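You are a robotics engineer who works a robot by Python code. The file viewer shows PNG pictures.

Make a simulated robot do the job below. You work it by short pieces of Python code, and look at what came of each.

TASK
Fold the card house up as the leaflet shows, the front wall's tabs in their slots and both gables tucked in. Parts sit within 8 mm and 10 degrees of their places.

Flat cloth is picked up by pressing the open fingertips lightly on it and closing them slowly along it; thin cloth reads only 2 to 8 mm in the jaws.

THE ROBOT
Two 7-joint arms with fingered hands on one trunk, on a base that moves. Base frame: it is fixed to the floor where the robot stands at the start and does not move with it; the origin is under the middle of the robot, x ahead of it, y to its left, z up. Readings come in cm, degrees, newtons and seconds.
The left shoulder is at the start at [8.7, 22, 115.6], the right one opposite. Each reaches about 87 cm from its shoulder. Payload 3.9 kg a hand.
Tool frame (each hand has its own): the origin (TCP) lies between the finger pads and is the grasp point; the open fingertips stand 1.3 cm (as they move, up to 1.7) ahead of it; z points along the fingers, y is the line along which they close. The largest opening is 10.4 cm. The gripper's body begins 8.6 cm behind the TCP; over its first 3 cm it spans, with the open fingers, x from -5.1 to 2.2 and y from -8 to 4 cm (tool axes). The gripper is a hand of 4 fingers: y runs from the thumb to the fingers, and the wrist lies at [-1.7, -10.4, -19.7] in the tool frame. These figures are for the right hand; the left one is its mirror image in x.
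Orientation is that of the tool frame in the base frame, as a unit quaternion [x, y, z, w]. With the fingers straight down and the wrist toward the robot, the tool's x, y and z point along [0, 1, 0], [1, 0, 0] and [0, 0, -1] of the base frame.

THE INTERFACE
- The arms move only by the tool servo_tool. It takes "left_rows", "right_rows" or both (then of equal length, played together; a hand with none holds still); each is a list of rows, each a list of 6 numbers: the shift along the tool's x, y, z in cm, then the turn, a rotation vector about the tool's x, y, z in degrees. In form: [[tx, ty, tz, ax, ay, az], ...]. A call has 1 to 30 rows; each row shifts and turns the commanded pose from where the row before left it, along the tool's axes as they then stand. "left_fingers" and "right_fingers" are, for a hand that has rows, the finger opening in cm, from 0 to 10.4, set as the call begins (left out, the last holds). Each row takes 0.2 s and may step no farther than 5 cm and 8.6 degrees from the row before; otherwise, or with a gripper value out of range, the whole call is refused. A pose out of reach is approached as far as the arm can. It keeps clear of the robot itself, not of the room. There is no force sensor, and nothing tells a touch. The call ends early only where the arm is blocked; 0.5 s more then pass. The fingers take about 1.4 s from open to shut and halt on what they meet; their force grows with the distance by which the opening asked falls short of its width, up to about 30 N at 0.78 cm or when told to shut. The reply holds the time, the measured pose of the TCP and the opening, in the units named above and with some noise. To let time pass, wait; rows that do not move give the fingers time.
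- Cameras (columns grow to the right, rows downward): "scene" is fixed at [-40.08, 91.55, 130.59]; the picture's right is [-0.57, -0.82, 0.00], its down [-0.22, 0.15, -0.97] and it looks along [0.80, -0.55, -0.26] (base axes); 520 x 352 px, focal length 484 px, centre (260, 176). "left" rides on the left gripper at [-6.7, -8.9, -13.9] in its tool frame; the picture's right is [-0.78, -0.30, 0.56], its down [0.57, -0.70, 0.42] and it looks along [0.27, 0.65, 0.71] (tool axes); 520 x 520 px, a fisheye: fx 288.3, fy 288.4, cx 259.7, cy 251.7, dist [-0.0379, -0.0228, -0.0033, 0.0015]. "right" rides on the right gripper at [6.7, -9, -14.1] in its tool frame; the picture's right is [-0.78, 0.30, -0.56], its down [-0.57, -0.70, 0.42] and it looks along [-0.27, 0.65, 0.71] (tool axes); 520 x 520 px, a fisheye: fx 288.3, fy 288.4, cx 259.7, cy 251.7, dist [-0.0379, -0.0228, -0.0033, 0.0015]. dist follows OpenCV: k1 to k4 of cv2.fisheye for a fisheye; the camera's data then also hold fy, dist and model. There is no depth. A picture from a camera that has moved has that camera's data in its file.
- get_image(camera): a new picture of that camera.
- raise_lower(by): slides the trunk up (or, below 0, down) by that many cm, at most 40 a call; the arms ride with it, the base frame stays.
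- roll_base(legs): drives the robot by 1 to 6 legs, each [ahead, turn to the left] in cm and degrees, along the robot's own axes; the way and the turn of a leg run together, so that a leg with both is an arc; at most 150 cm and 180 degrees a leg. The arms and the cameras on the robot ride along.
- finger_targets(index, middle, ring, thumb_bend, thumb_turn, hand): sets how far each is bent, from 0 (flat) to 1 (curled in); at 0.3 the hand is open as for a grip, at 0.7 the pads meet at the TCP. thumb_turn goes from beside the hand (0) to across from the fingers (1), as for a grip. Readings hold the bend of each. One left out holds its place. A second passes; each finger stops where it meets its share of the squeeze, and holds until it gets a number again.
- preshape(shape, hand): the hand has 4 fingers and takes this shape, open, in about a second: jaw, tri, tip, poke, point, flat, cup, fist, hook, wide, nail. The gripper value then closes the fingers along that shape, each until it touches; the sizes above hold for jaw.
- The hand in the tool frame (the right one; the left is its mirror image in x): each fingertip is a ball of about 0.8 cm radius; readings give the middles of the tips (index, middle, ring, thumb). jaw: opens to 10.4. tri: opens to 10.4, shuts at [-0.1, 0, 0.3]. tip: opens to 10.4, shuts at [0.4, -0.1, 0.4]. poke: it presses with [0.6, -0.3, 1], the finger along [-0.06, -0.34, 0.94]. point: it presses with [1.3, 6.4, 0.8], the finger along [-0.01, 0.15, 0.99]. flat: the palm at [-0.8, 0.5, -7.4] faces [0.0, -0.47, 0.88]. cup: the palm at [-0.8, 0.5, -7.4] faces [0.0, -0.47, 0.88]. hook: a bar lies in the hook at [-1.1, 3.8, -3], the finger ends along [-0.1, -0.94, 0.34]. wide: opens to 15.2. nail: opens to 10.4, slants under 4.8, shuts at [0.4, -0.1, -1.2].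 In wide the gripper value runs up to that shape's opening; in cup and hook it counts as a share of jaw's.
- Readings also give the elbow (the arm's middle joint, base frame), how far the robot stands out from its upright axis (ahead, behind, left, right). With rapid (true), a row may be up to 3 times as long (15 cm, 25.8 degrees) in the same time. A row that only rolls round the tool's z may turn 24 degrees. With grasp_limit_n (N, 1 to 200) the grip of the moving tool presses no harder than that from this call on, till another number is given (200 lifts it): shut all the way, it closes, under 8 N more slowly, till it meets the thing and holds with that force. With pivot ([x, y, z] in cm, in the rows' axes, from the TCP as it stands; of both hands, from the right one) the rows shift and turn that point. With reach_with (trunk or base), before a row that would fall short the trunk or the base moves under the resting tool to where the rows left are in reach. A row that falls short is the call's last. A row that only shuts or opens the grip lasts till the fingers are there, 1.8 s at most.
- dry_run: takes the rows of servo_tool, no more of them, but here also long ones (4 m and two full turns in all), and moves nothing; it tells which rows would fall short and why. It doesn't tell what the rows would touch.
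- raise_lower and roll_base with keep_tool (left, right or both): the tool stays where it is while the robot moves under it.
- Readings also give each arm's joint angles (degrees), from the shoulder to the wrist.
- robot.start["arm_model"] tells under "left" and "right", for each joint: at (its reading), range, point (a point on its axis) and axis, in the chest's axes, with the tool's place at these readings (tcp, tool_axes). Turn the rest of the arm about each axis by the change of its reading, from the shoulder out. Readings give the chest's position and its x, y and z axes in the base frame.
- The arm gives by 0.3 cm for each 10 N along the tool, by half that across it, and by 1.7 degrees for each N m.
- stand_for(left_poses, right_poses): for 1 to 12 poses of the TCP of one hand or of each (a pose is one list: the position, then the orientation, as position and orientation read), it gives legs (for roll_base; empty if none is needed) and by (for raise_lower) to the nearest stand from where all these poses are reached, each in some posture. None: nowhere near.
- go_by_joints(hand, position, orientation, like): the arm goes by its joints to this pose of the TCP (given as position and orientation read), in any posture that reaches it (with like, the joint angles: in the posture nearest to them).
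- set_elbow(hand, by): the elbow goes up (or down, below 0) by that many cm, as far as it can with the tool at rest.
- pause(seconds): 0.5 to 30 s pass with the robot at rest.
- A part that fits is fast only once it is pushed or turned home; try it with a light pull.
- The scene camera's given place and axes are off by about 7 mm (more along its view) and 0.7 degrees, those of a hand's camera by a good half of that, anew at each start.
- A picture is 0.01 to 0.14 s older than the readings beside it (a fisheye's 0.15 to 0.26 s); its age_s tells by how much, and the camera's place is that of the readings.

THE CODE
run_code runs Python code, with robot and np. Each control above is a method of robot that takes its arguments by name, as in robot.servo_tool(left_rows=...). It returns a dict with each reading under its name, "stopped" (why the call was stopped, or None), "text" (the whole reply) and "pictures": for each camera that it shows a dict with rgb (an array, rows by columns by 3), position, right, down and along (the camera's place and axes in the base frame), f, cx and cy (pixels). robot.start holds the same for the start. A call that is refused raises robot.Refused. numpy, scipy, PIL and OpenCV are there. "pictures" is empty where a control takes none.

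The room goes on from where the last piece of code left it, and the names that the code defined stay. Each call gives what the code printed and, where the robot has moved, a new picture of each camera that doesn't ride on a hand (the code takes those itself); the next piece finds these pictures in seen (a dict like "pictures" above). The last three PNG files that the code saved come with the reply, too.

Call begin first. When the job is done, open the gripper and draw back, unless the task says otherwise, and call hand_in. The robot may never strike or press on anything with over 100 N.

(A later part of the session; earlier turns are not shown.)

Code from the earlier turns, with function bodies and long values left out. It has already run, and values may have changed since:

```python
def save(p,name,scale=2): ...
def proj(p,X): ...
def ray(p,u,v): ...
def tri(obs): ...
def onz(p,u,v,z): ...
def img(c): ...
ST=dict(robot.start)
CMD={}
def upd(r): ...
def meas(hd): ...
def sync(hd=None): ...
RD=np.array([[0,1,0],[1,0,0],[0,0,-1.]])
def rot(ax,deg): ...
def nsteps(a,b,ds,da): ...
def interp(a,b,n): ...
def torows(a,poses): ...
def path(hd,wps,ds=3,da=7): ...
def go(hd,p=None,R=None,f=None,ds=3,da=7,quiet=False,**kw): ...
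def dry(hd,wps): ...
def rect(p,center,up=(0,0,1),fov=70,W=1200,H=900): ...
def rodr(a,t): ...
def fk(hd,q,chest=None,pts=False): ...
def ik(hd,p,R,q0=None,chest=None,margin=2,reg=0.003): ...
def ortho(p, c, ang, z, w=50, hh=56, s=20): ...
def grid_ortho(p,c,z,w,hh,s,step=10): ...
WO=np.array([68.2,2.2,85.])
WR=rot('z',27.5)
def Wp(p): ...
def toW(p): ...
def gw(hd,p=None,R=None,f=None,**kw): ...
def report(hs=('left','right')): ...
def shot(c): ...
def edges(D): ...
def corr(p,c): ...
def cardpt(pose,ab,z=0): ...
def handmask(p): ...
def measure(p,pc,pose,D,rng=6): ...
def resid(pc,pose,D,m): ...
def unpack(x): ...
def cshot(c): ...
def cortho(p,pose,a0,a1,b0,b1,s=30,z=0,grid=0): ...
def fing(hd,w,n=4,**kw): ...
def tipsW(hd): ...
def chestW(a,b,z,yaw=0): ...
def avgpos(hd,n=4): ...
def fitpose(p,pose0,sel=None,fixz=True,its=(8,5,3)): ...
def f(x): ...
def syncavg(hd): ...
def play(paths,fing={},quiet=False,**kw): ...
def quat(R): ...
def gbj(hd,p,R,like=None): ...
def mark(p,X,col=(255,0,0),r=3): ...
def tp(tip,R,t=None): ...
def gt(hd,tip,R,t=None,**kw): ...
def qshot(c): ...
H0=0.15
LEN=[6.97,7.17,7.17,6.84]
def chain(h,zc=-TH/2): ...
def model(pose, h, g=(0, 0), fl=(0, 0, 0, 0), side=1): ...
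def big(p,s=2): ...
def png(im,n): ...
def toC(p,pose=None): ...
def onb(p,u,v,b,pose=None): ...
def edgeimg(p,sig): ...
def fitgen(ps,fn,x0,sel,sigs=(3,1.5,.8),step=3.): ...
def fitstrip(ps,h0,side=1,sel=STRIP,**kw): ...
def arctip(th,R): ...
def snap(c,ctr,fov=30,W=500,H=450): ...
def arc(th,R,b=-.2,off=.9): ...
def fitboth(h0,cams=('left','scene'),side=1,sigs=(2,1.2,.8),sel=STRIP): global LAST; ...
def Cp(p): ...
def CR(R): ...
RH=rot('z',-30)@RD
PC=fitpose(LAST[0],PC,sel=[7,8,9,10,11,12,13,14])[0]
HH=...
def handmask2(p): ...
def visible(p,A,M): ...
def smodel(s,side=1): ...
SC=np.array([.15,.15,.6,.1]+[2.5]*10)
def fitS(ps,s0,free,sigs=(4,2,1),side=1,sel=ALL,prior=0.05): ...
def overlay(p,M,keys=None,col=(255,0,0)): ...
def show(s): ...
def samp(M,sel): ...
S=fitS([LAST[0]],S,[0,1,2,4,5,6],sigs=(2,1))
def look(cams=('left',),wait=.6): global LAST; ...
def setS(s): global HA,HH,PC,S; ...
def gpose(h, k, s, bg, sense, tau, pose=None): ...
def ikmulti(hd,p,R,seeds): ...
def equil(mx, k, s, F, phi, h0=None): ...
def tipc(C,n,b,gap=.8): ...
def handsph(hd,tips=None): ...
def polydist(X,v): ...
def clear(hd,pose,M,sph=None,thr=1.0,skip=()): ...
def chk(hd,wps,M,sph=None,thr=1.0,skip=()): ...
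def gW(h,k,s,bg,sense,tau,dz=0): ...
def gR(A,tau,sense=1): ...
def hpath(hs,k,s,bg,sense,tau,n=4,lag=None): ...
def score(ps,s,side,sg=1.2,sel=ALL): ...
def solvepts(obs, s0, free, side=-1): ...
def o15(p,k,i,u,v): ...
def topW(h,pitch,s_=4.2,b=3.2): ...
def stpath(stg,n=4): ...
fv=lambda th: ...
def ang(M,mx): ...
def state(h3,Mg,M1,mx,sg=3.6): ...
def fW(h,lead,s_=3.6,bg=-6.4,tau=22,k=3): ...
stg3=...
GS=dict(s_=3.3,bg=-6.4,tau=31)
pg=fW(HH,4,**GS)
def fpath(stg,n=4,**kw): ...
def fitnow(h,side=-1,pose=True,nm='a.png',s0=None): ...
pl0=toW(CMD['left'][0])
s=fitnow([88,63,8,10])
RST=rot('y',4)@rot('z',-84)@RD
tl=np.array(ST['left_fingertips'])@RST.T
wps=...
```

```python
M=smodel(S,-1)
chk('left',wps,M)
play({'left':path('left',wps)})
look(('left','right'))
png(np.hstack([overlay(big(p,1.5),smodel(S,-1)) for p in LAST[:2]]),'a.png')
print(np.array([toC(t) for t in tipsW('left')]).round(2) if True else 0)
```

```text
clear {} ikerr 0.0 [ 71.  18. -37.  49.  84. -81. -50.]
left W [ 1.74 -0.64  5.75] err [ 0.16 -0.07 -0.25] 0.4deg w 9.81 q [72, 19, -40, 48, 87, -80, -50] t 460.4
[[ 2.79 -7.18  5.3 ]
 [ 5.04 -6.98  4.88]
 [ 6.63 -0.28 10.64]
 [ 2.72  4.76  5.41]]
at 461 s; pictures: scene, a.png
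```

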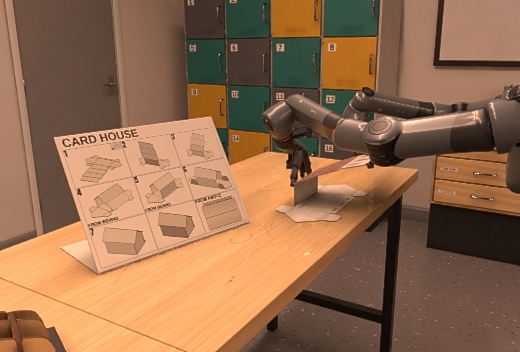

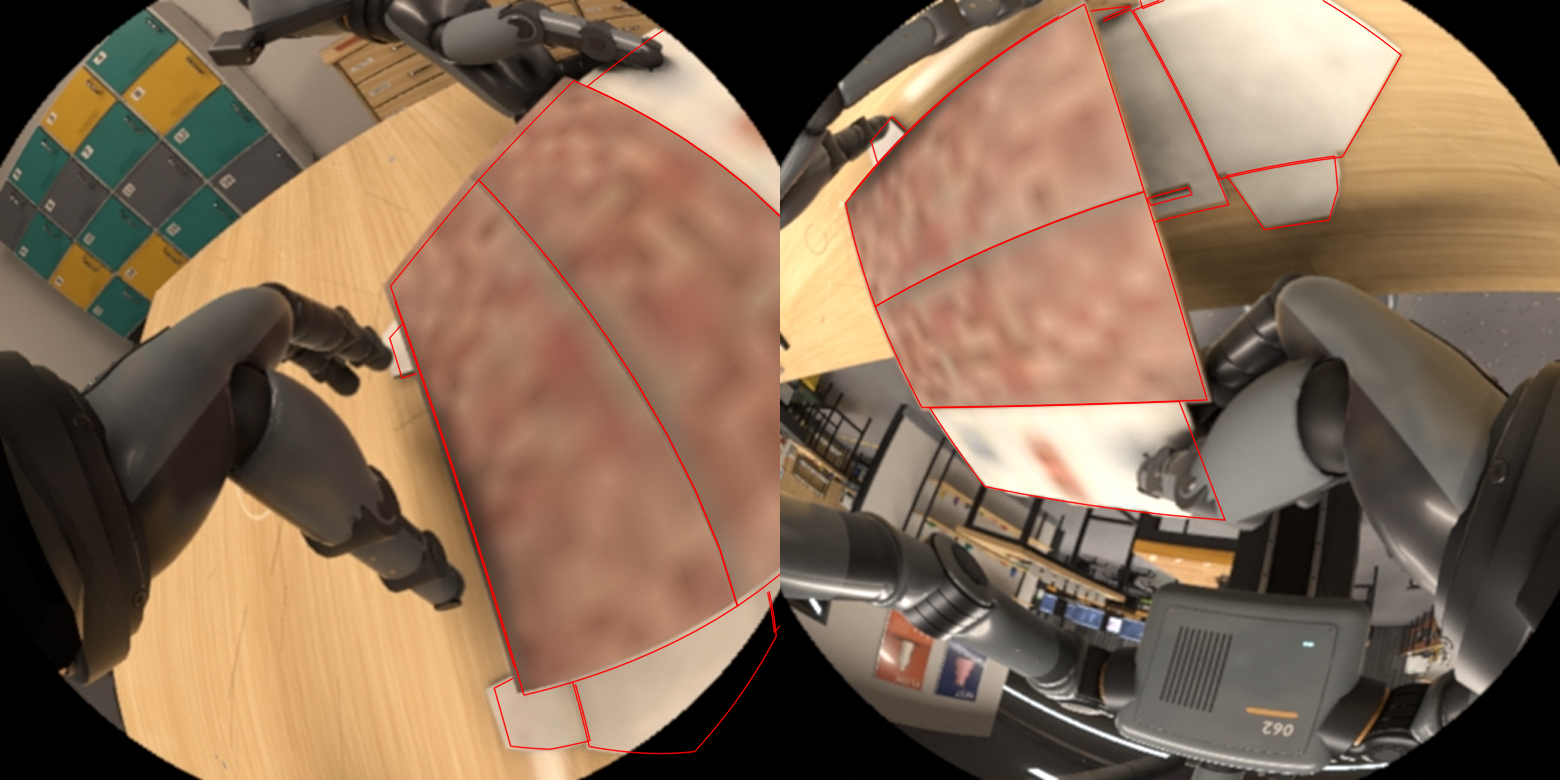

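```python
gw('left',Cp([1.8,-1.1,6.3]),CR(RST),ds=1)
print(np.array([toC(t) for t in tipsW('left')]).round(2))
print(clear('left',meas('left'),smodel(S,-1)))
print(H0,LEN)
for h,ld in [([88,63,8,10],3),([88,60,20,20],3),([88,56,35,30],3),([88,55,45,45],3),([88,55,45,60],3),([88,55,45,75],3),([88,52,60,60],3),([88,50,70,50],3),([88,50,80,50],3)]:
    P,A=chain(h,.15);ps=fW(h,ld,**GS);M=model(PC,h,side=-1)
    q,e=ik('right',*ps,ST['right_joint angles'])
    print(h,A[-1],P[2:].round(1).tolist(),toW(ps[0]).round(1),round(e,2),q.round(),clear('right',ps,M,thr=.6,skip=('front',)))
```

```text
left W [ 0.27 -0.64  6.19] err [ 0.08 -0.09 -0.11] 0.2deg w 9.81 q [69, 22, -40, 56, 86, -80, -46] t 461.9
[[ 1.34 -7.19  5.73]
 [ 3.59 -6.98  5.32]
 [ 5.17 -0.28 11.07]
 [ 1.27  4.76  5.84]]
{'index-back': 0.3, 'indextip-back': 0.0, 'thumb-back': 0.7, 'thumbtip-back': -0.1, 'index-roof1': 0.3, 'indextip-roof1': 0.7, 'thumb-roof1': 0.7, 'thumbtip-roof1': 0.5}
0.15 [6.97, 7.17, 7.17, 6.84]
[88, 63, 8, 10] 169 [[-5.9, 10.6], [-12.6, 13.2], [-19.3, 14.5]] [-17.4  -5.8  13.8] 0.0 [ 50.  53. -39.  93. 129. -93. 112.] {}
[88, 60, 20, 20] 188 [[-5.7, 10.9], [-12.7, 12.4], [-19.5, 11.5]] [-17.5  -5.8  12. ] 0.0 [ 46.  57. -37. 105. 117. -82. 103.] {}
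[88, 56, 35, 30] 209 [[-5.4, 11.3], [-12.6, 11.5], [-18.6, 8.1]] [-17.   -5.8   9.9] 0.0 [ 39.  61. -36. 116. 102. -68.  95.] {}
[88, 55, 45, 45] 233 [[-5.3, 11.4], [-12.4, 10.4], [-16.5, 5.0]] [-16.   -5.8   7.9] 0.0 [ 28.  63. -34. 125.  80. -52.  89.] {}
[88, 55, 45, 60] 248 [[-5.3, 11.4], [-12.4, 10.4], [-15.0, 4.1]] [-15.3  -5.9   7.5] 0.0 [ 19.  59. -32. 128.  64. -45.  84.] {'index-roof2': 0.1}
[88, 55, 45, 75] 263 [[-5.3, 11.4], [-12.4, 10.4], [-13.3, 3.6]] [-14.5  -5.9   7.3] 0.01 [ 11.  52. -29. 129.  50. -39.  75.] {'index-roof2': -0.2}
[88, 52, 60, 60] 260 [[-5.1, 11.7], [-11.8, 9.3], [-13.0, 2.5]] [-14.1  -5.9   6.2] 0.0 [ 13.  53. -31. 127.  52. -39.  76.] {'index-roof2': 0.1}
[88, 50, 70, 50] 258 [[-4.9, 11.9], [-11.3, 8.5], [-12.7, 1.9]] [-13.6  -5.9   5.5] 0.0 [ 15.  53. -32. 125.  54. -39.  77.] {'index-roof2': 0.5}
[88, 50, 80, 50] 268 [[-4.9, 11.9], [-10.6, 7.5], [-10.8, 0.7]] [-12.4  -5.9   4.4] 0.01 [ 10.  48. -31. 122.  48. -33.  68.] {'index-roof2': 0.5}
at 462 s; pictures: scene
```

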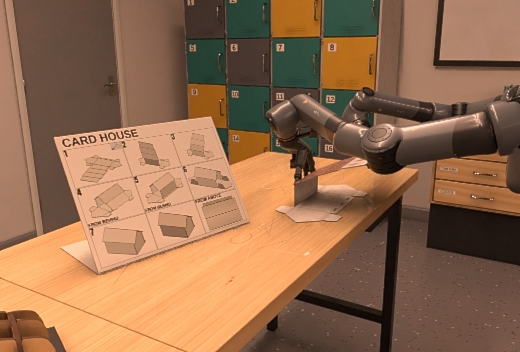

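```python
stg=[([88,63,8,10],3),([88,60,20,18],3),([88,57,33,26],3)]
play({'right':fpath(stg,n=3,**GS)})
look(('left','right'))
s=fitnow([88,57,33,26],pose=False)
```

```text
right W [-17.52  -5.6   10.14] err [-0.3   0.22 -0.07] 0.4deg w 0.03 q [40, 61, -36, 114, 106, -71, 97] t 463.8
pose [-1.49  1.15  0.23  0.28] h [87.6 67.  17.2 27.8] A [ 87.6 154.6 171.8 199.6] g [0. 0.] fl [0. 0. 0. 0.]
at 465 s; pictures: scene, a.png
```

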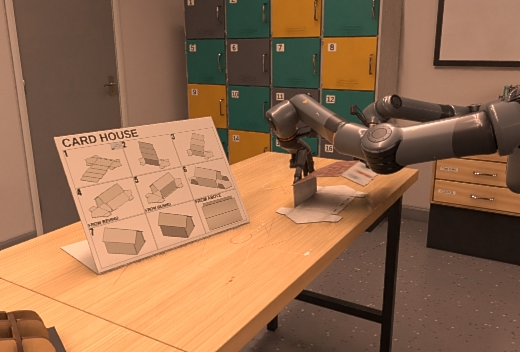

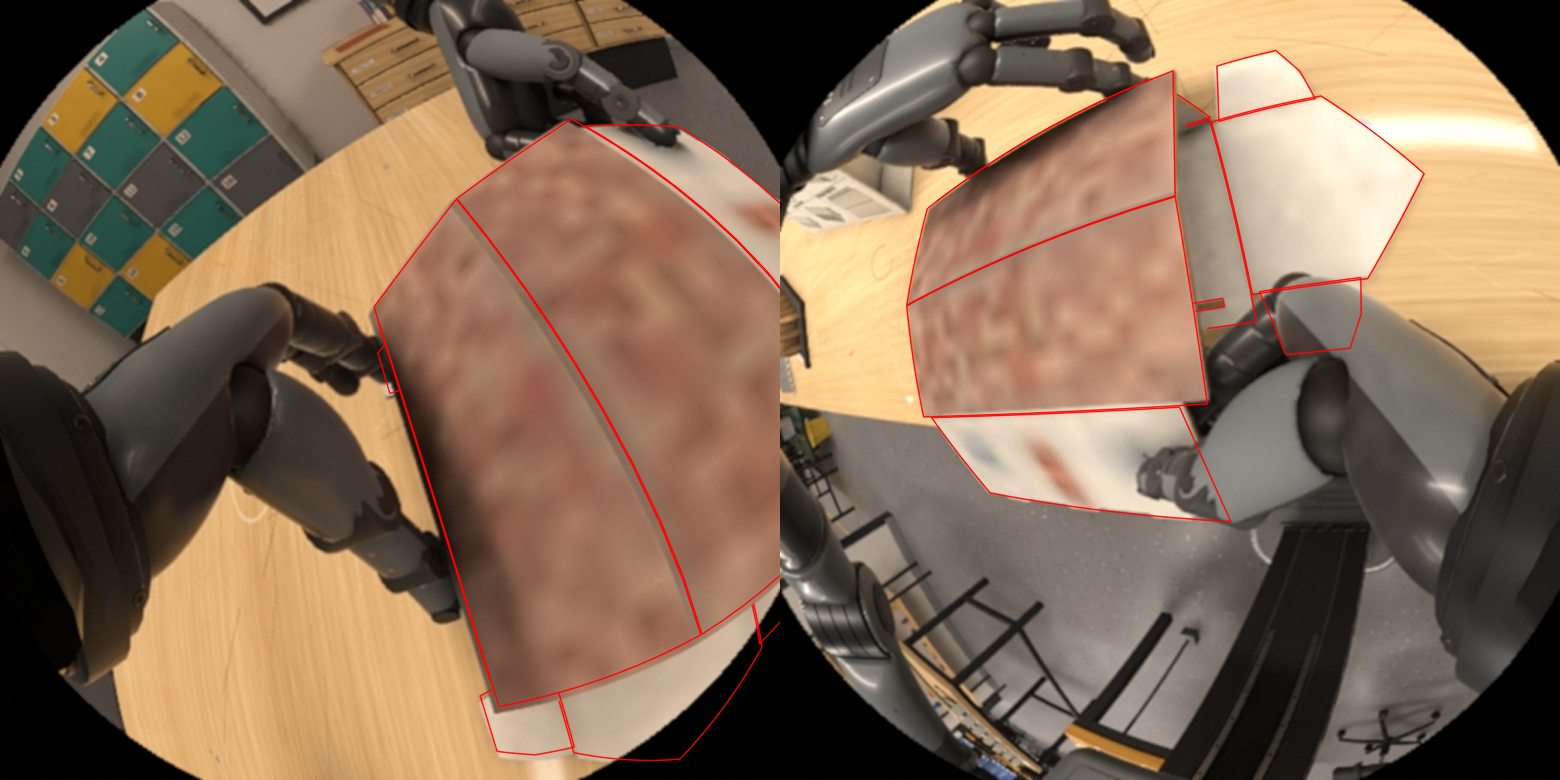

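```python
setS(s)
print(np.array([toC(t) for t in tipsW('left')]).round(2)); print(np.array([toC(t) for t in tipsW('right')]).round(2)); print(ST['right_fingertips'])
P,A=chain(np.diff(np.r_[0,s[4:8]]),.15)
def gripco(s=None,k=3,hd='right'):
    s=S if s is None else s
    h=np.diff(np.r_[0,s[4:8]]);P,A=chain(h,.15);a=np.radians(A[k]);t=np.array([np.cos(a),np.sin(a)]);n=np.array([-np.sin(a),np.cos(a)])
    T=np.array([toC(x) for x in tipsW(hd)]);d=T[:,[0,2]]-P[k]
    return np.c_[d@t,T[:,1],d@n].round(2)
print(gripco())
```

```text
pose [-1.49  1.15  0.23  0.28] h [87.6 67.  17.2 27.8] A [ 87.6 154.6 171.8 199.6] g [0. 0.] fl [0. 0. 0. 0.]
[[ 1.46 -6.8   5.58]
 [ 3.79 -7.44  5.45]
 [ 5.45 -0.74 11.19]
 [ 1.62  4.85  6.24]]
[[-15.45  -5.98   9.52]
 [-16.84  -6.96   8.94]
 [-15.65 -13.72  10.58]
 [-16.46  -6.35  10.52]]
[[0.67, 0.57, 0.4], [-1.12, 0.47, 0.29], [-2.93, -0.42, -6.47], [0.09, -0.78, 0.29]]
[[  2.76  -5.98   0.82]
 [  4.26  -6.96   0.9 ]
 [  2.59 -13.72  -0.25]
 [  3.38  -6.35  -0.47]]
at 465 s; pictures: none, as the robot has not moved
```

```python
stg=[([88,57,33,26],3),([88,58,40,40],3),([88,58,46,52],3)]
play({'right':fpath(stg,n=3,**GS)})
look(('left','right'))
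s=fitnow([88,62,36,54],pose=False)
print(gripco(s)); print(ST['left_fingertips'])
```

```text
right W [-15.49  -5.54   6.69] err [-0.08  0.06 -0.13] 0.3deg w 0.03 q [26, 64, -39, 127, 70, -41, 86] t 467.9
pose [-1.46  1.34  0.89  0.28] h [83.8 66.  37.4 52.7] A [ 83.8 149.8 187.2 239.9] g [0. 0.] fl [0. 0. 0. 0.]
[[  3.28  -5.89   0.78]
 [  4.76  -6.9    0.87]
 [  2.96 -13.64  -0.23]
 [  3.88  -6.29  -0.5 ]]
[[-1.15, 4.88, 0.53], [1.12, 5.95, 0.46], [2.98, -0.6, -5.39], [-0.12, -5.62, 0.3]]
at 469 s; pictures: scene, a.png
```

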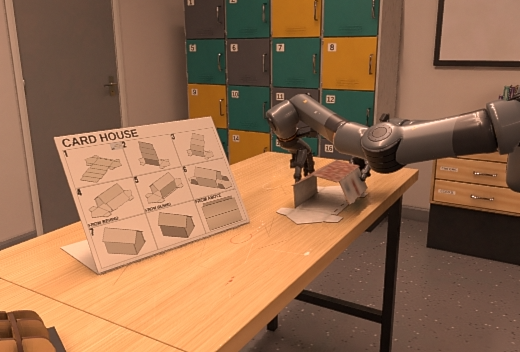

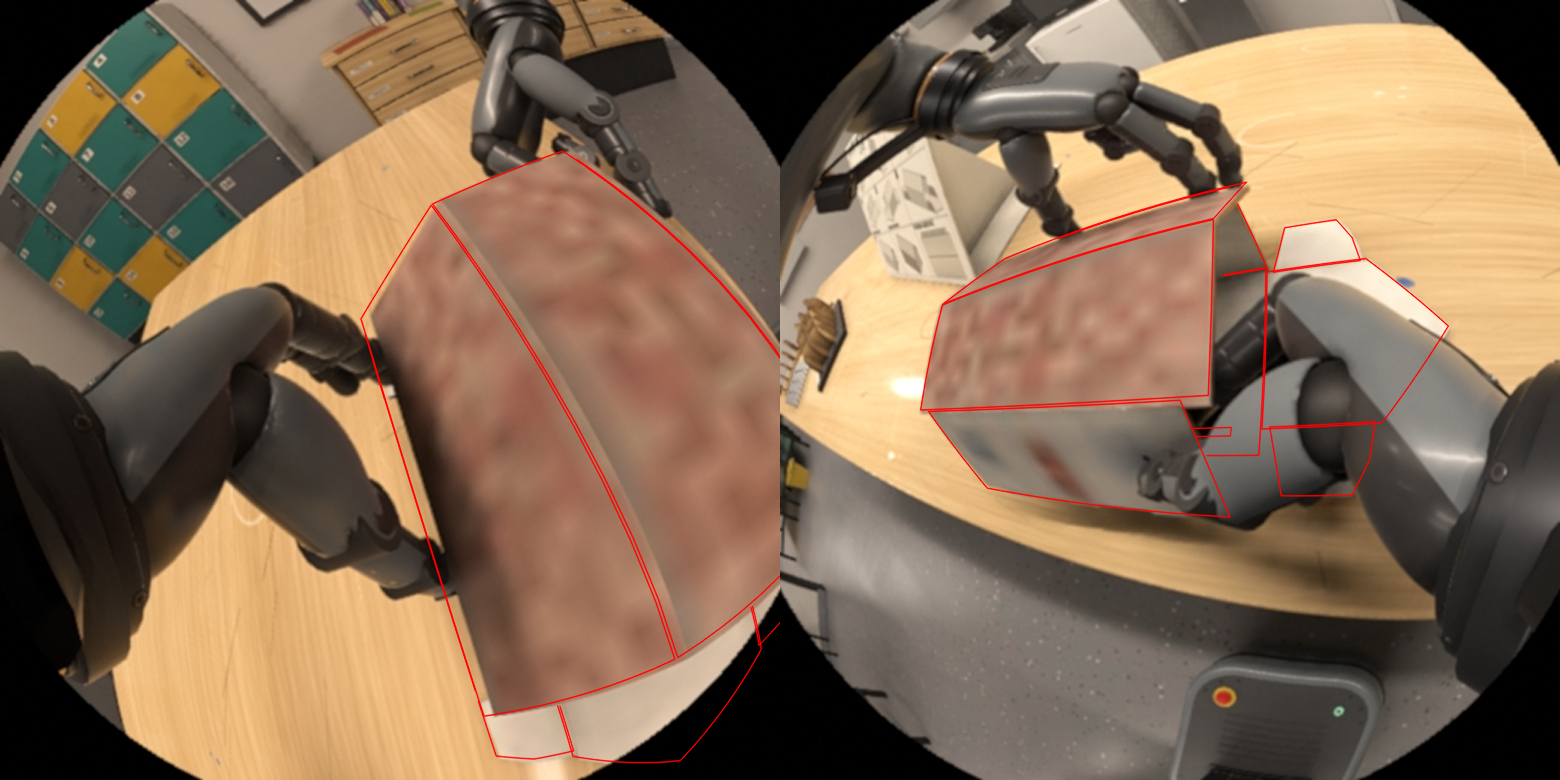

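```python
s0=S.copy();s0[4:8]=np.cumsum([89,60,38,53])
s1=fitS(LAST,s0,[0,1,2,4,5,6,7],sigs=(4,2,1),side=-1);show(s1)
png(np.hstack([overlay(big(p,1.7),smodel(s1,-1)) for p in LAST[:2]]),'a.png')
print(gripco(s1))
```

```text
pose [-1.46  1.34  0.89  0.28] h [83.8 66.  37.4 52.7] A [ 83.8 149.8 187.2 239.9] g [0. 0.] fl [0. 0. 0. 0.]
[[  3.28  -5.89   0.78]
 [  4.76  -6.9    0.86]
 [  2.96 -13.64  -0.23]
 [  3.88  -6.29  -0.51]]
at 469 s; pictures: a.png
```

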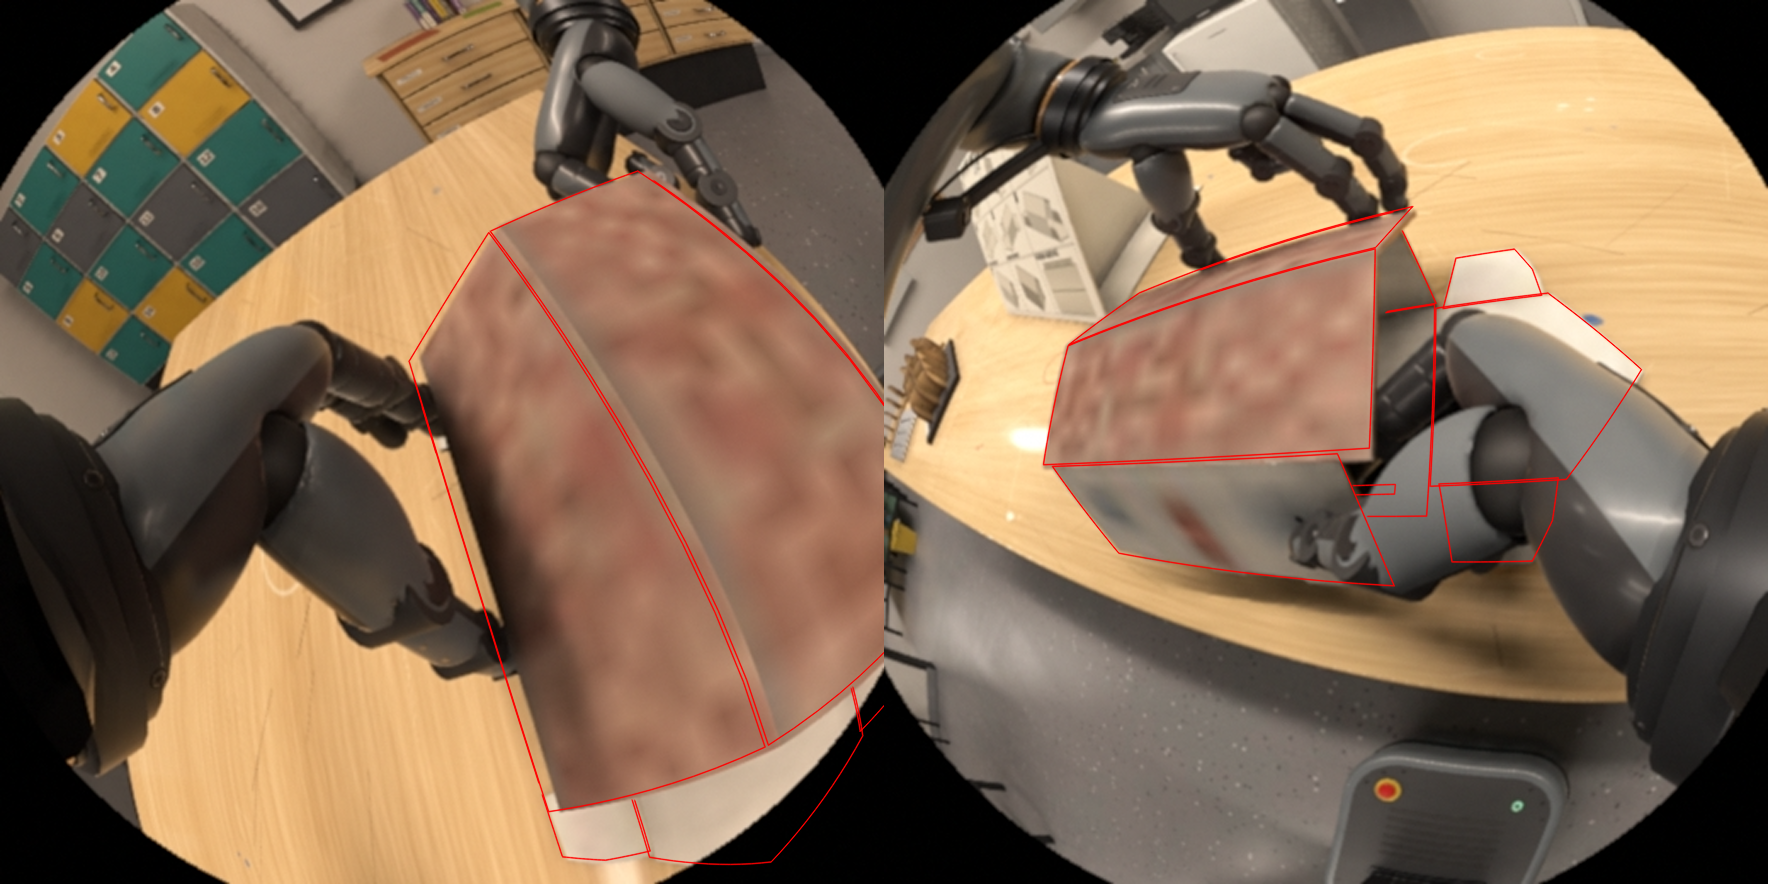

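```python
print(SC)
def smodel(s,side=1):
    M=model(s[:4],np.diff(np.r_[0,s[4:8]]),s[8:10],s[10:14],side)
    if len(s)>14 and (s[14] or s[15]):
        Rz=WR@rot('z',s[2]);c=WO+WR@np.array([s[0],s[1],s[3]]);Q=Rz@rot('y',s[14])@rot('x',s[15])@Rz.T
        M={k:(v-c)@Q.T+c for k,v in M.items()}
    return M
if len(SC)==14: SC=np.r_[SC,1.,1.]
if len(S)==14: S=np.r_[S,0,0]
def show(s): print('pose',s[:4],'h',np.diff(np.r_[0,s[4:8]]).round(1),'A',s[4:8].round(1),'g',s[8:10].round(),'fl',s[10:14].round(),'tilt',s[14:].round(1))
look(('left','right'))
s0=np.r_[s1,0,0];s0[4]=87
s2=fitS(LAST,s0,[0,1,2,3,4,5,6,7,14,15],sigs=(3,2,1),side=-1);show(s2)
png(np.hstack([overlay(big(p,1.7),smodel(s2,-1)) for p in LAST[:2]]),'a.png');report()
```

```text
[0.15 0.15 0.6  0.1  2.5  2.5  2.5  2.5  2.5  2.5  2.5  2.5  2.5  2.5 ]
pose [-1.54  1.23  0.32  0.54] h [84.  68.  37.2 52.9] A [ 84.  152.  189.2 242.1] g [0. 0.] fl [0. 0. 0. 0.] tilt [1.  0.2]
left W [ 0.51 -0.51  6.18] err [ 0.33  0.03 -0.12] 0.3deg w 10.18 q [69, 22, -40, 56, 86, -80, -46] t 471.4
right W [-15.49  -5.49   6.74] err [-0.09  0.11 -0.08] 0.2deg w 0.03 q [26, 64, -39, 127, 70, -42, 86] t 471.4
at 471 s; pictures: scene, a.png
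```

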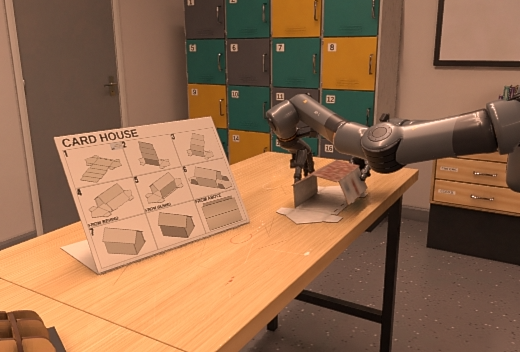

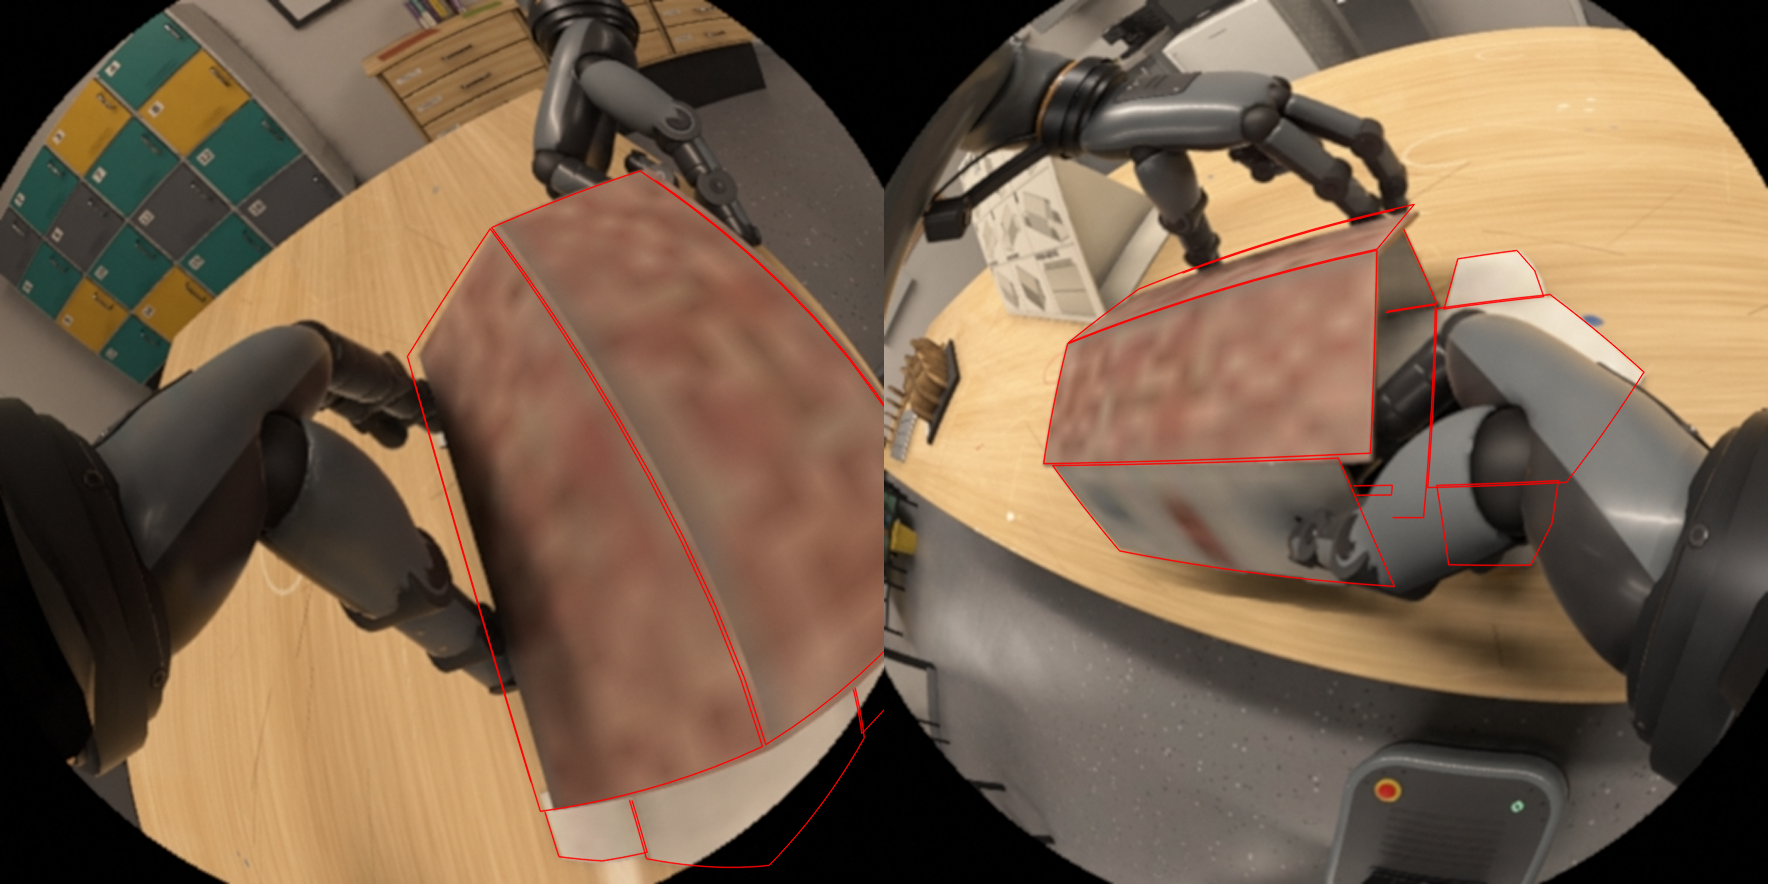

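```python
s=s2.copy();s[3]=.28;s[14:]=0;s[:3]=[-1.5,1.28,.6];s[4:8]=np.cumsum([86,64,38,53]);setS(s)
GS=dict(s_=3.7,bg=-6.3,tau=31)
stg=[([86,63,40,55],3),([87,62,44,66],3),([87,62,47,76],3)]
wp=fpath(stg,n=3,**GS)
for h,ld in stg:
    P,A=chain(h,.15);ps=fW(h,ld,**GS);M=model(PC,h,side=-1)
    q,e=ik('right',*ps,ST['right_joint angles'])
    print(h,A[-1],P[2:].round(1).tolist(),toW(ps[0]).round(1),round(e,2),q.round(),clear('right',ps,M,thr=.8,skip=('front',)))
print(toW(CMD['right'][0]))
```

```text
pose [-1.5   1.28  0.6   0.28] h [86. 64. 38. 53.] A [ 86. 150. 188. 241.] g [0. 0.] fl [0. 0. 0. 0.] tilt [0. 0.]
[86, 63, 40, 55] 244 [[-5.5, 10.8], [-12.6, 9.7], [-15.6, 3.5]] [-15.6  -5.5   6.5] 0.0 [ 26.  64. -39. 126.  70. -41.  85.] {'index-roof2': 0.6}
[87, 62, 44, 66] 259 [[-5.6, 10.8], [-12.6, 9.2], [-13.9, 2.5]] [-14.7  -5.4   5.7] 0.0 [ 18.  60. -39. 127.  53. -32.  82.] {'index-roof2': 0.2}
[87, 62, 47, 76] 272 [[-5.6, 10.8], [-12.5, 8.8], [-12.3, 2.0]] [-13.8  -5.4   5.3] 0.0 [ 11.  54. -36. 125.  42. -25.  74.] {'index-roof2': -0.2}
[-15.4   -5.59   6.82]
at 471 s; pictures: none, as the robot has not moved
```

```python
play({'right':wp})
look(('left','right'))
s=fitnow([87,64,44,70],pose=False)
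print(gripco(s)); print(ST['left_fingertips'],ST['right_fingertips']);report()
```

```text
right W [-13.88  -5.33   5.45] err [-0.04  0.1   0.15] 0.2deg w 0.03 q [13, 56, -39, 125, 40, -23, 78] t 473.0
pose [-1.26  1.9  -0.39  0.28] h [84.  57.8 53.4 58.8] A [ 84.  141.8 195.2 254. ] g [0. 0.] fl [0. 0. 0. 0.] tilt [0. 0.]
[[  4.12  -5.74   0.77]
 [  5.52  -6.83   1.34]
 [  4.02 -13.55  -0.19]
 [  5.04  -6.11  -0.36]]
[[-1.09, 4.94, 0.51], [1.12, 5.95, 0.46], [2.98, -0.6, -5.39], [-0.03, -6.0, 0.07]] [[0.74, 0.43, 0.44], [-1.12, 0.47, 0.29], [-2.93, -0.42, -6.47], [0.15, -0.95, 0.36]]
left W [ 0.43 -0.55  6.2 ] err [ 0.25 -0.01 -0.1 ] 0.1deg w 10.01 q [69, 22, -40, 56, 86, -80, -46] t 473.7
right W [-13.9   -5.35   5.3 ] err [-0.06  0.09  0.  ] 0.4deg w 0.03 q [13, 56, -39, 125, 40, -23, 78] t 473.7
at 474 s; pictures: scene, a.png
```

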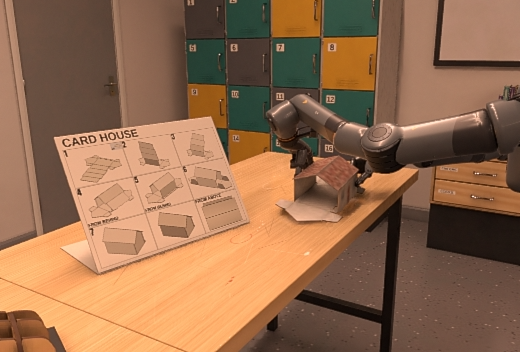

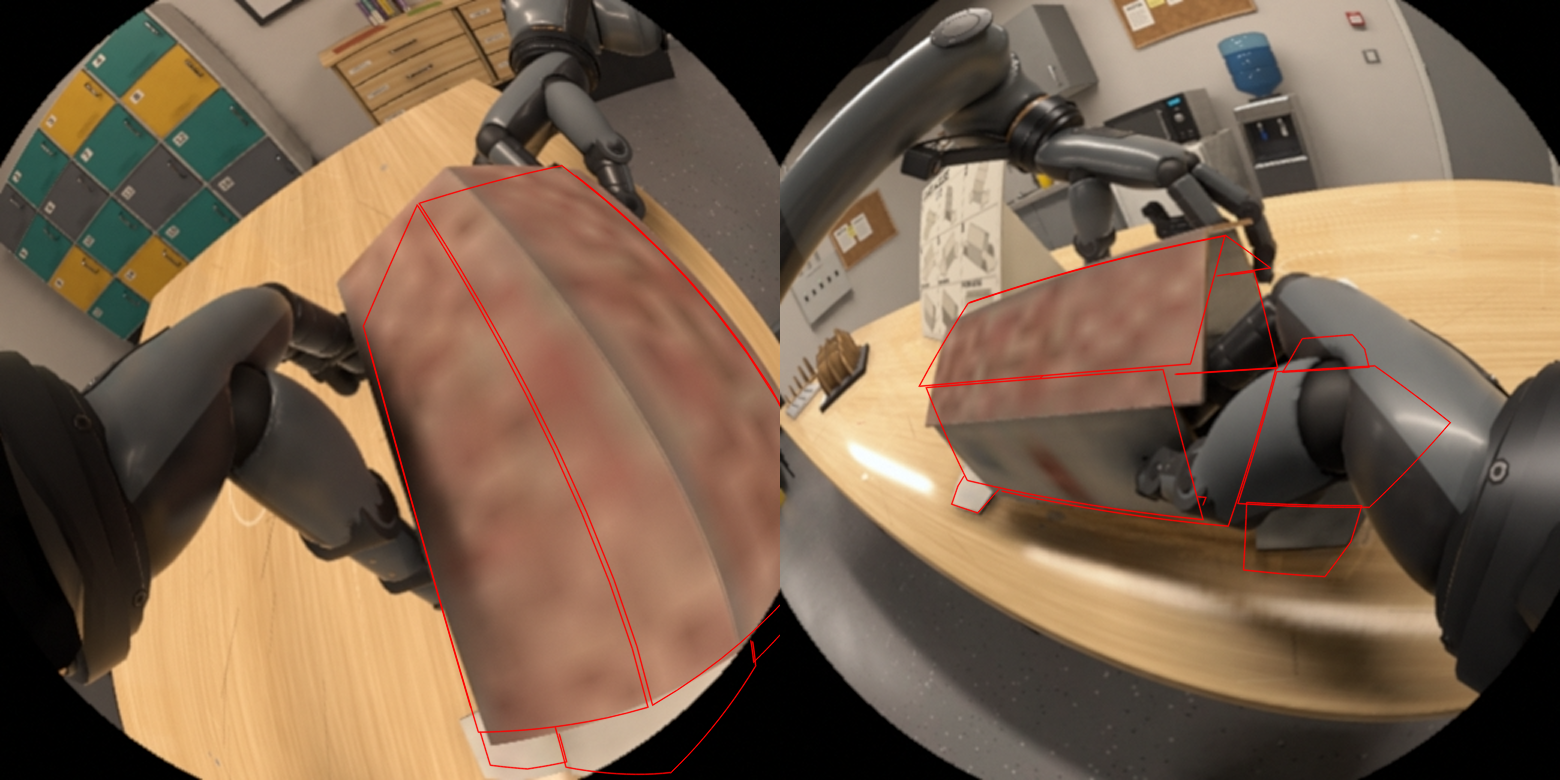

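```python
sc=qshot('scene')
png(rect(sc,Wp([-8,0,6]),fov=16,W=1000,H=750)['rgb'],'b.png')
png(np.hstack([big(p,2)['rgb'] for p in LAST[:2]]),'a.png')
```

```text
at 474 s; pictures: b.png
```

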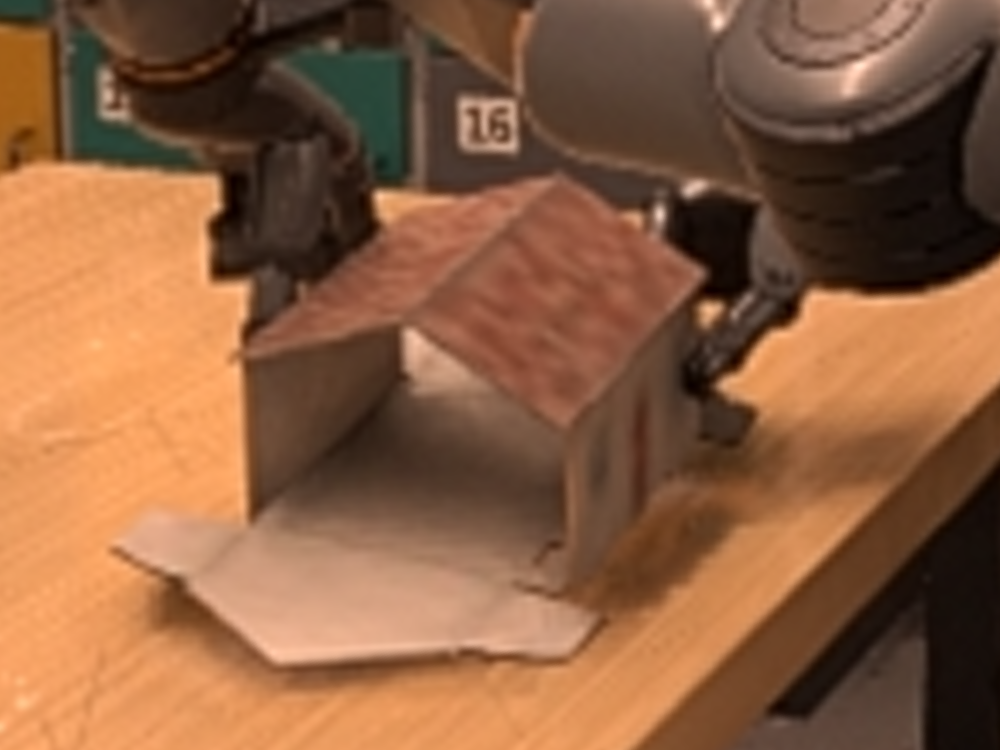

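```python
pl,pr=LAST[:2]
k=1/1.5
obs=[(pl,'roof1',1,491*k,745*k),(pl,'roof1',0,491*k,745*k)][1:]
M=smodel(S,-1)
obs=[(pl,'roof1',0,491*k,745*k),(pl,'roof1',3,339*k,282*k),(pl,'roof1',2,448*k,167*k),(pl,'roof2',2,556*k,163*k),(pl,'roof1',1,735*k,645*k),
     (pr,'roof2',1,(926-780)*k,424*k),(pr,'roof2',2,(1203-780)*k,401*k),(pr,'roof2',3,(1206-780)*k,244*k),(pr,'roof2',0,(968-780)*k,302*k),(pr,'roof1',3,(1252-780)*k,221*k),(pr,'front',1,(967-780)*k,479*k),
     (pr,'flapRf',1,(1255-780)*k,549*k)]
s0=S.copy();s0[4:8]=np.cumsum([88,64,45,70])
s3=solvepts(obs,s0,[0,1,2,3,4,5,6,7,14,15]);show(s3)
s4=fitS([pl,pr,sc],s3,[0,1,2,3,4,5,6,7,14,15],sigs=(2,1),side=-1);show(s4)
png(np.hstack([overlay(big(p,1.5),smodel(s4,-1)) for p in (pl,pr)]),'a.png')
png(overlay(rect(sc,Wp([-8,0,6]),fov=16,W=1000,H=750),smodel(s4,-1)),'b.png')
```

```text
rms 5.86
pose [-1.39  1.57  1.66  2.94] h [83.9 72.9 46.6 72.3] A [ 83.9 156.8 203.3 275.6] g [0. 0.] fl [0. 0. 0. 0.] tilt [-5.9 -2.6]
pose [-1.37  1.61  1.52  3.13] h [82.4 74.6 46.8 60.9] A [ 82.4 157.  203.9 264.7] g [0. 0.] fl [0. 0. 0. 0.] tilt [-7.2 -3.2]
at 474 s; pictures: a.png, b.png
```

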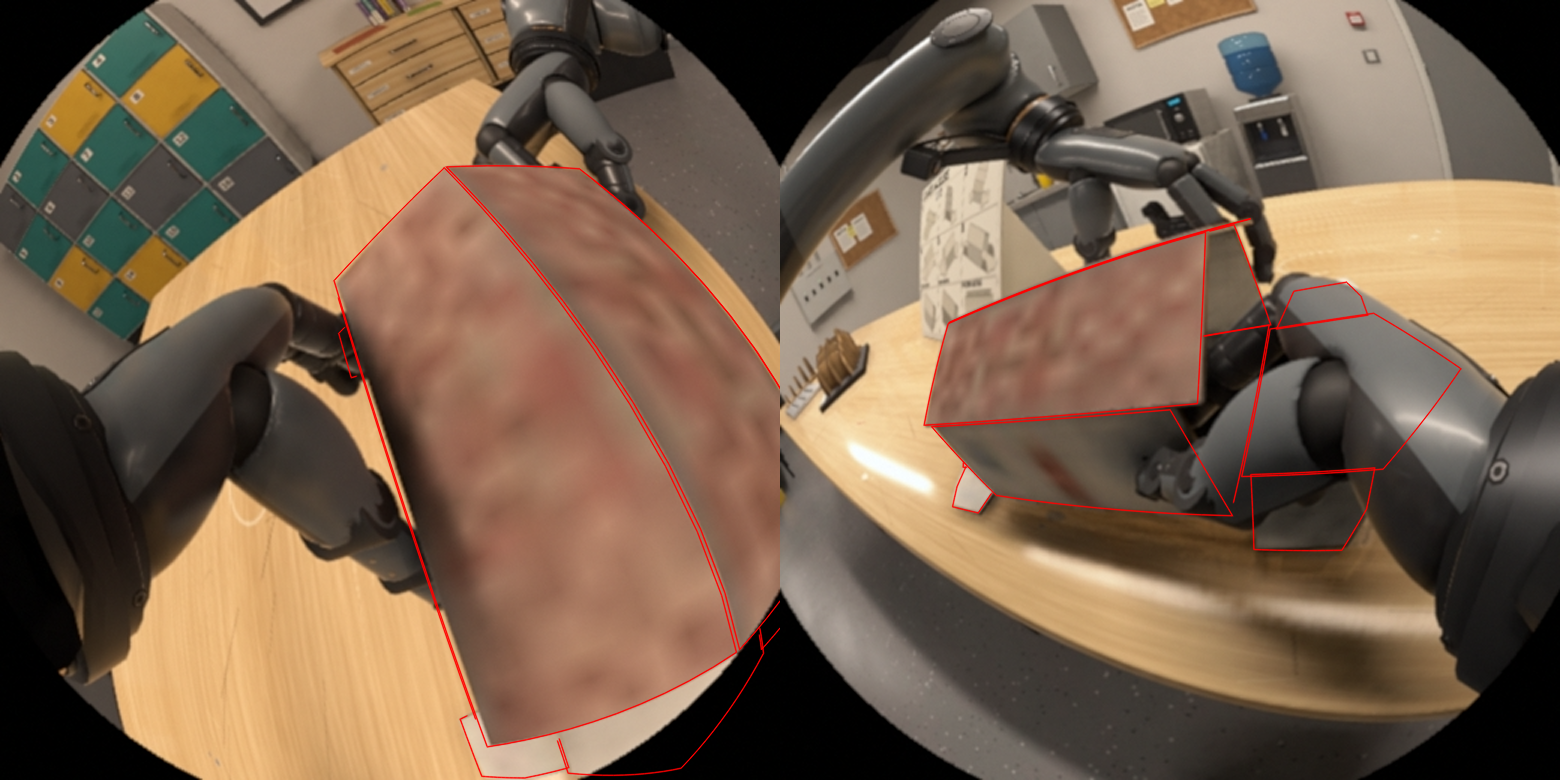

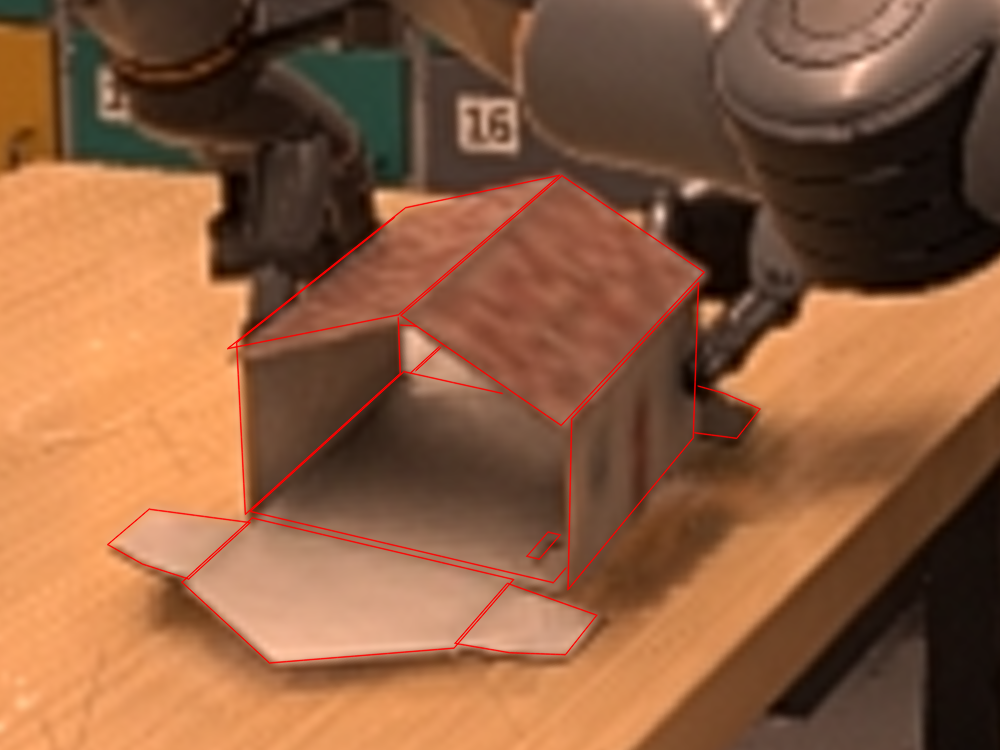

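```python
def panco(s,name,X):
    v=smodel(s,0)[name];t=v[1]-v[0];t/=np.linalg.norm(t);b=v[0]-v[3];b/=np.linalg.norm(b);n=np.cross(t,b);o=(v[0]+v[3])/2
    d=np.atleast_2d(X)-o;return np.c_[d@t,d@b,d@n].round(2)
def tipsB(hd):
    p,R=meas(hd);return p+np.array(ST[hd+'_fingertips'])@R.T
print(panco(s4,'front',tipsB('right')))
print(panco(s4,'back',tipsB('left')))
print(clear('right',meas('right'),smodel(s4,0),thr=1.2))
png(rect(pr,tipsB('right')[0]+[0,0,1.5],fov=45,W=900,H=800)['rgb'],'a.png')
png(rect(pl,tipsB('right')[0]+[0,0,3],fov=35,W=900,H=800)['rgb'],'b.png')
```

```text
[[  2.86  -6.1    0.48]
 [  4.43  -7.1    0.58]
 [  2.91 -13.91  -0.48]
 [  3.41  -6.43  -0.88]]
[[ 2.31 -7.34 -0.8 ]
 [ 2.17 -8.19 -3.07]
 [ 8.29 -1.87 -4.85]
 [ 3.36  3.61 -1.13]]
{'index-roof2': 0.4, 'index-front': 0.3, 'indextip-front': -0.3, 'middle-front': 0.7, 'middletip-front': -0.2, 'thumbtip-front': 0.0, 'ring-gableR': 1.1}
at 474 s; pictures: a.png, b.png
```

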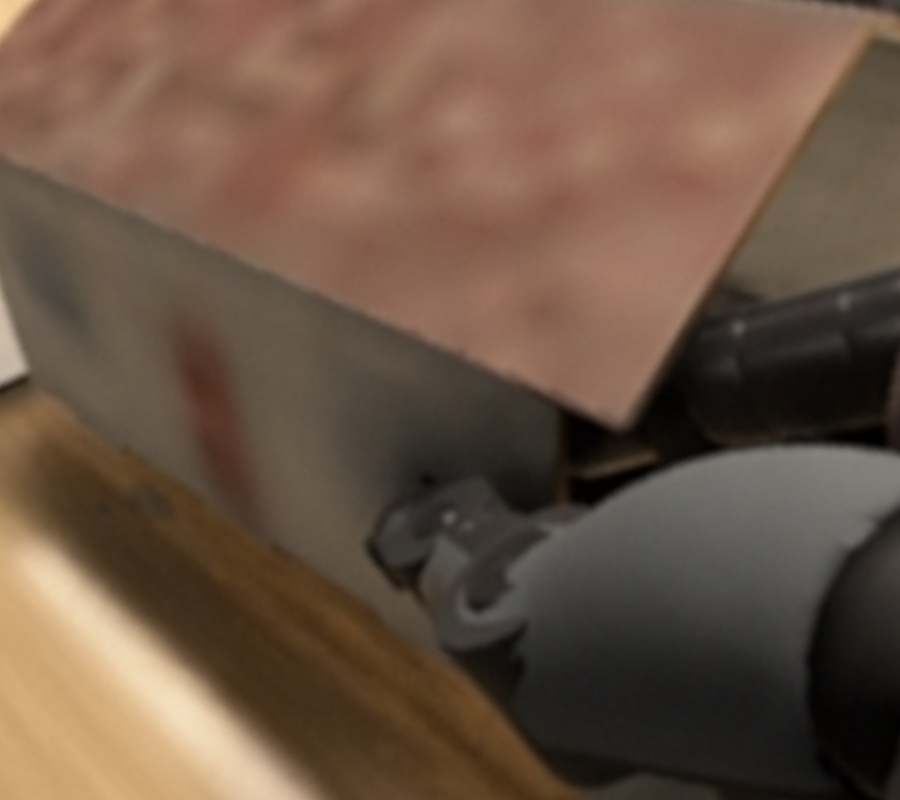

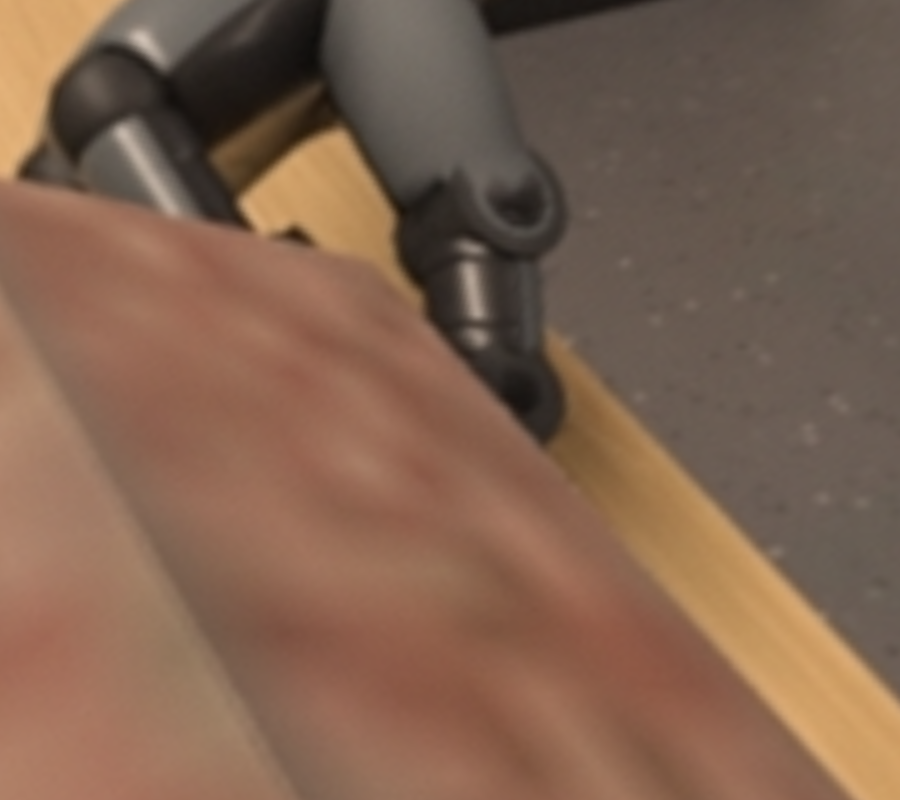

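```python
GS=dict(s_=3.4,bg=-6.4,tau=31)
stg=[([87,62,47,76],3),([87,63,40,55],3),([88,63,33,44],0),([88,63,27,37],0)]
play({'right':fpath(stg,n=3,**GS)})
look(('left','right'))
s=fitnow([88,63,27,37],pose=False)
print(panco(s,'front',tipsB('right')));report()
```

```text
right W [-17.12  -5.37   9.06] err [-0.01  0.2   0.07] 0.3deg w 0.03 q [39, 62, -38, 117, 101, -65, 92] t 477.3
pose [-2.91  2.03  2.9   0.28] h [82.7 66.2 28.5 40. ] A [ 82.7 148.9 177.4 217.4] g [0. 0.] fl [0. 0. 0. 0.] tilt [0. 0.]
[[  2.63  -5.99   0.45]
 [  4.2   -6.97   0.69]
 [  2.48 -13.74  -0.32]
 [  3.22  -6.43  -0.72]]
left W [ 0.41 -0.55  6.2 ] err [ 0.23 -0.01 -0.1 ] 0.2deg w 10.32 q [69, 22, -40, 56, 86, -80, -46] t 477.9
right W [-17.12  -5.37   9.05] err [-0.01  0.2   0.06] 0.3deg w 0.03 q [39, 62, -38, 117, 101, -65, 92] t 477.9
at 478 s; pictures: scene, a.png
```

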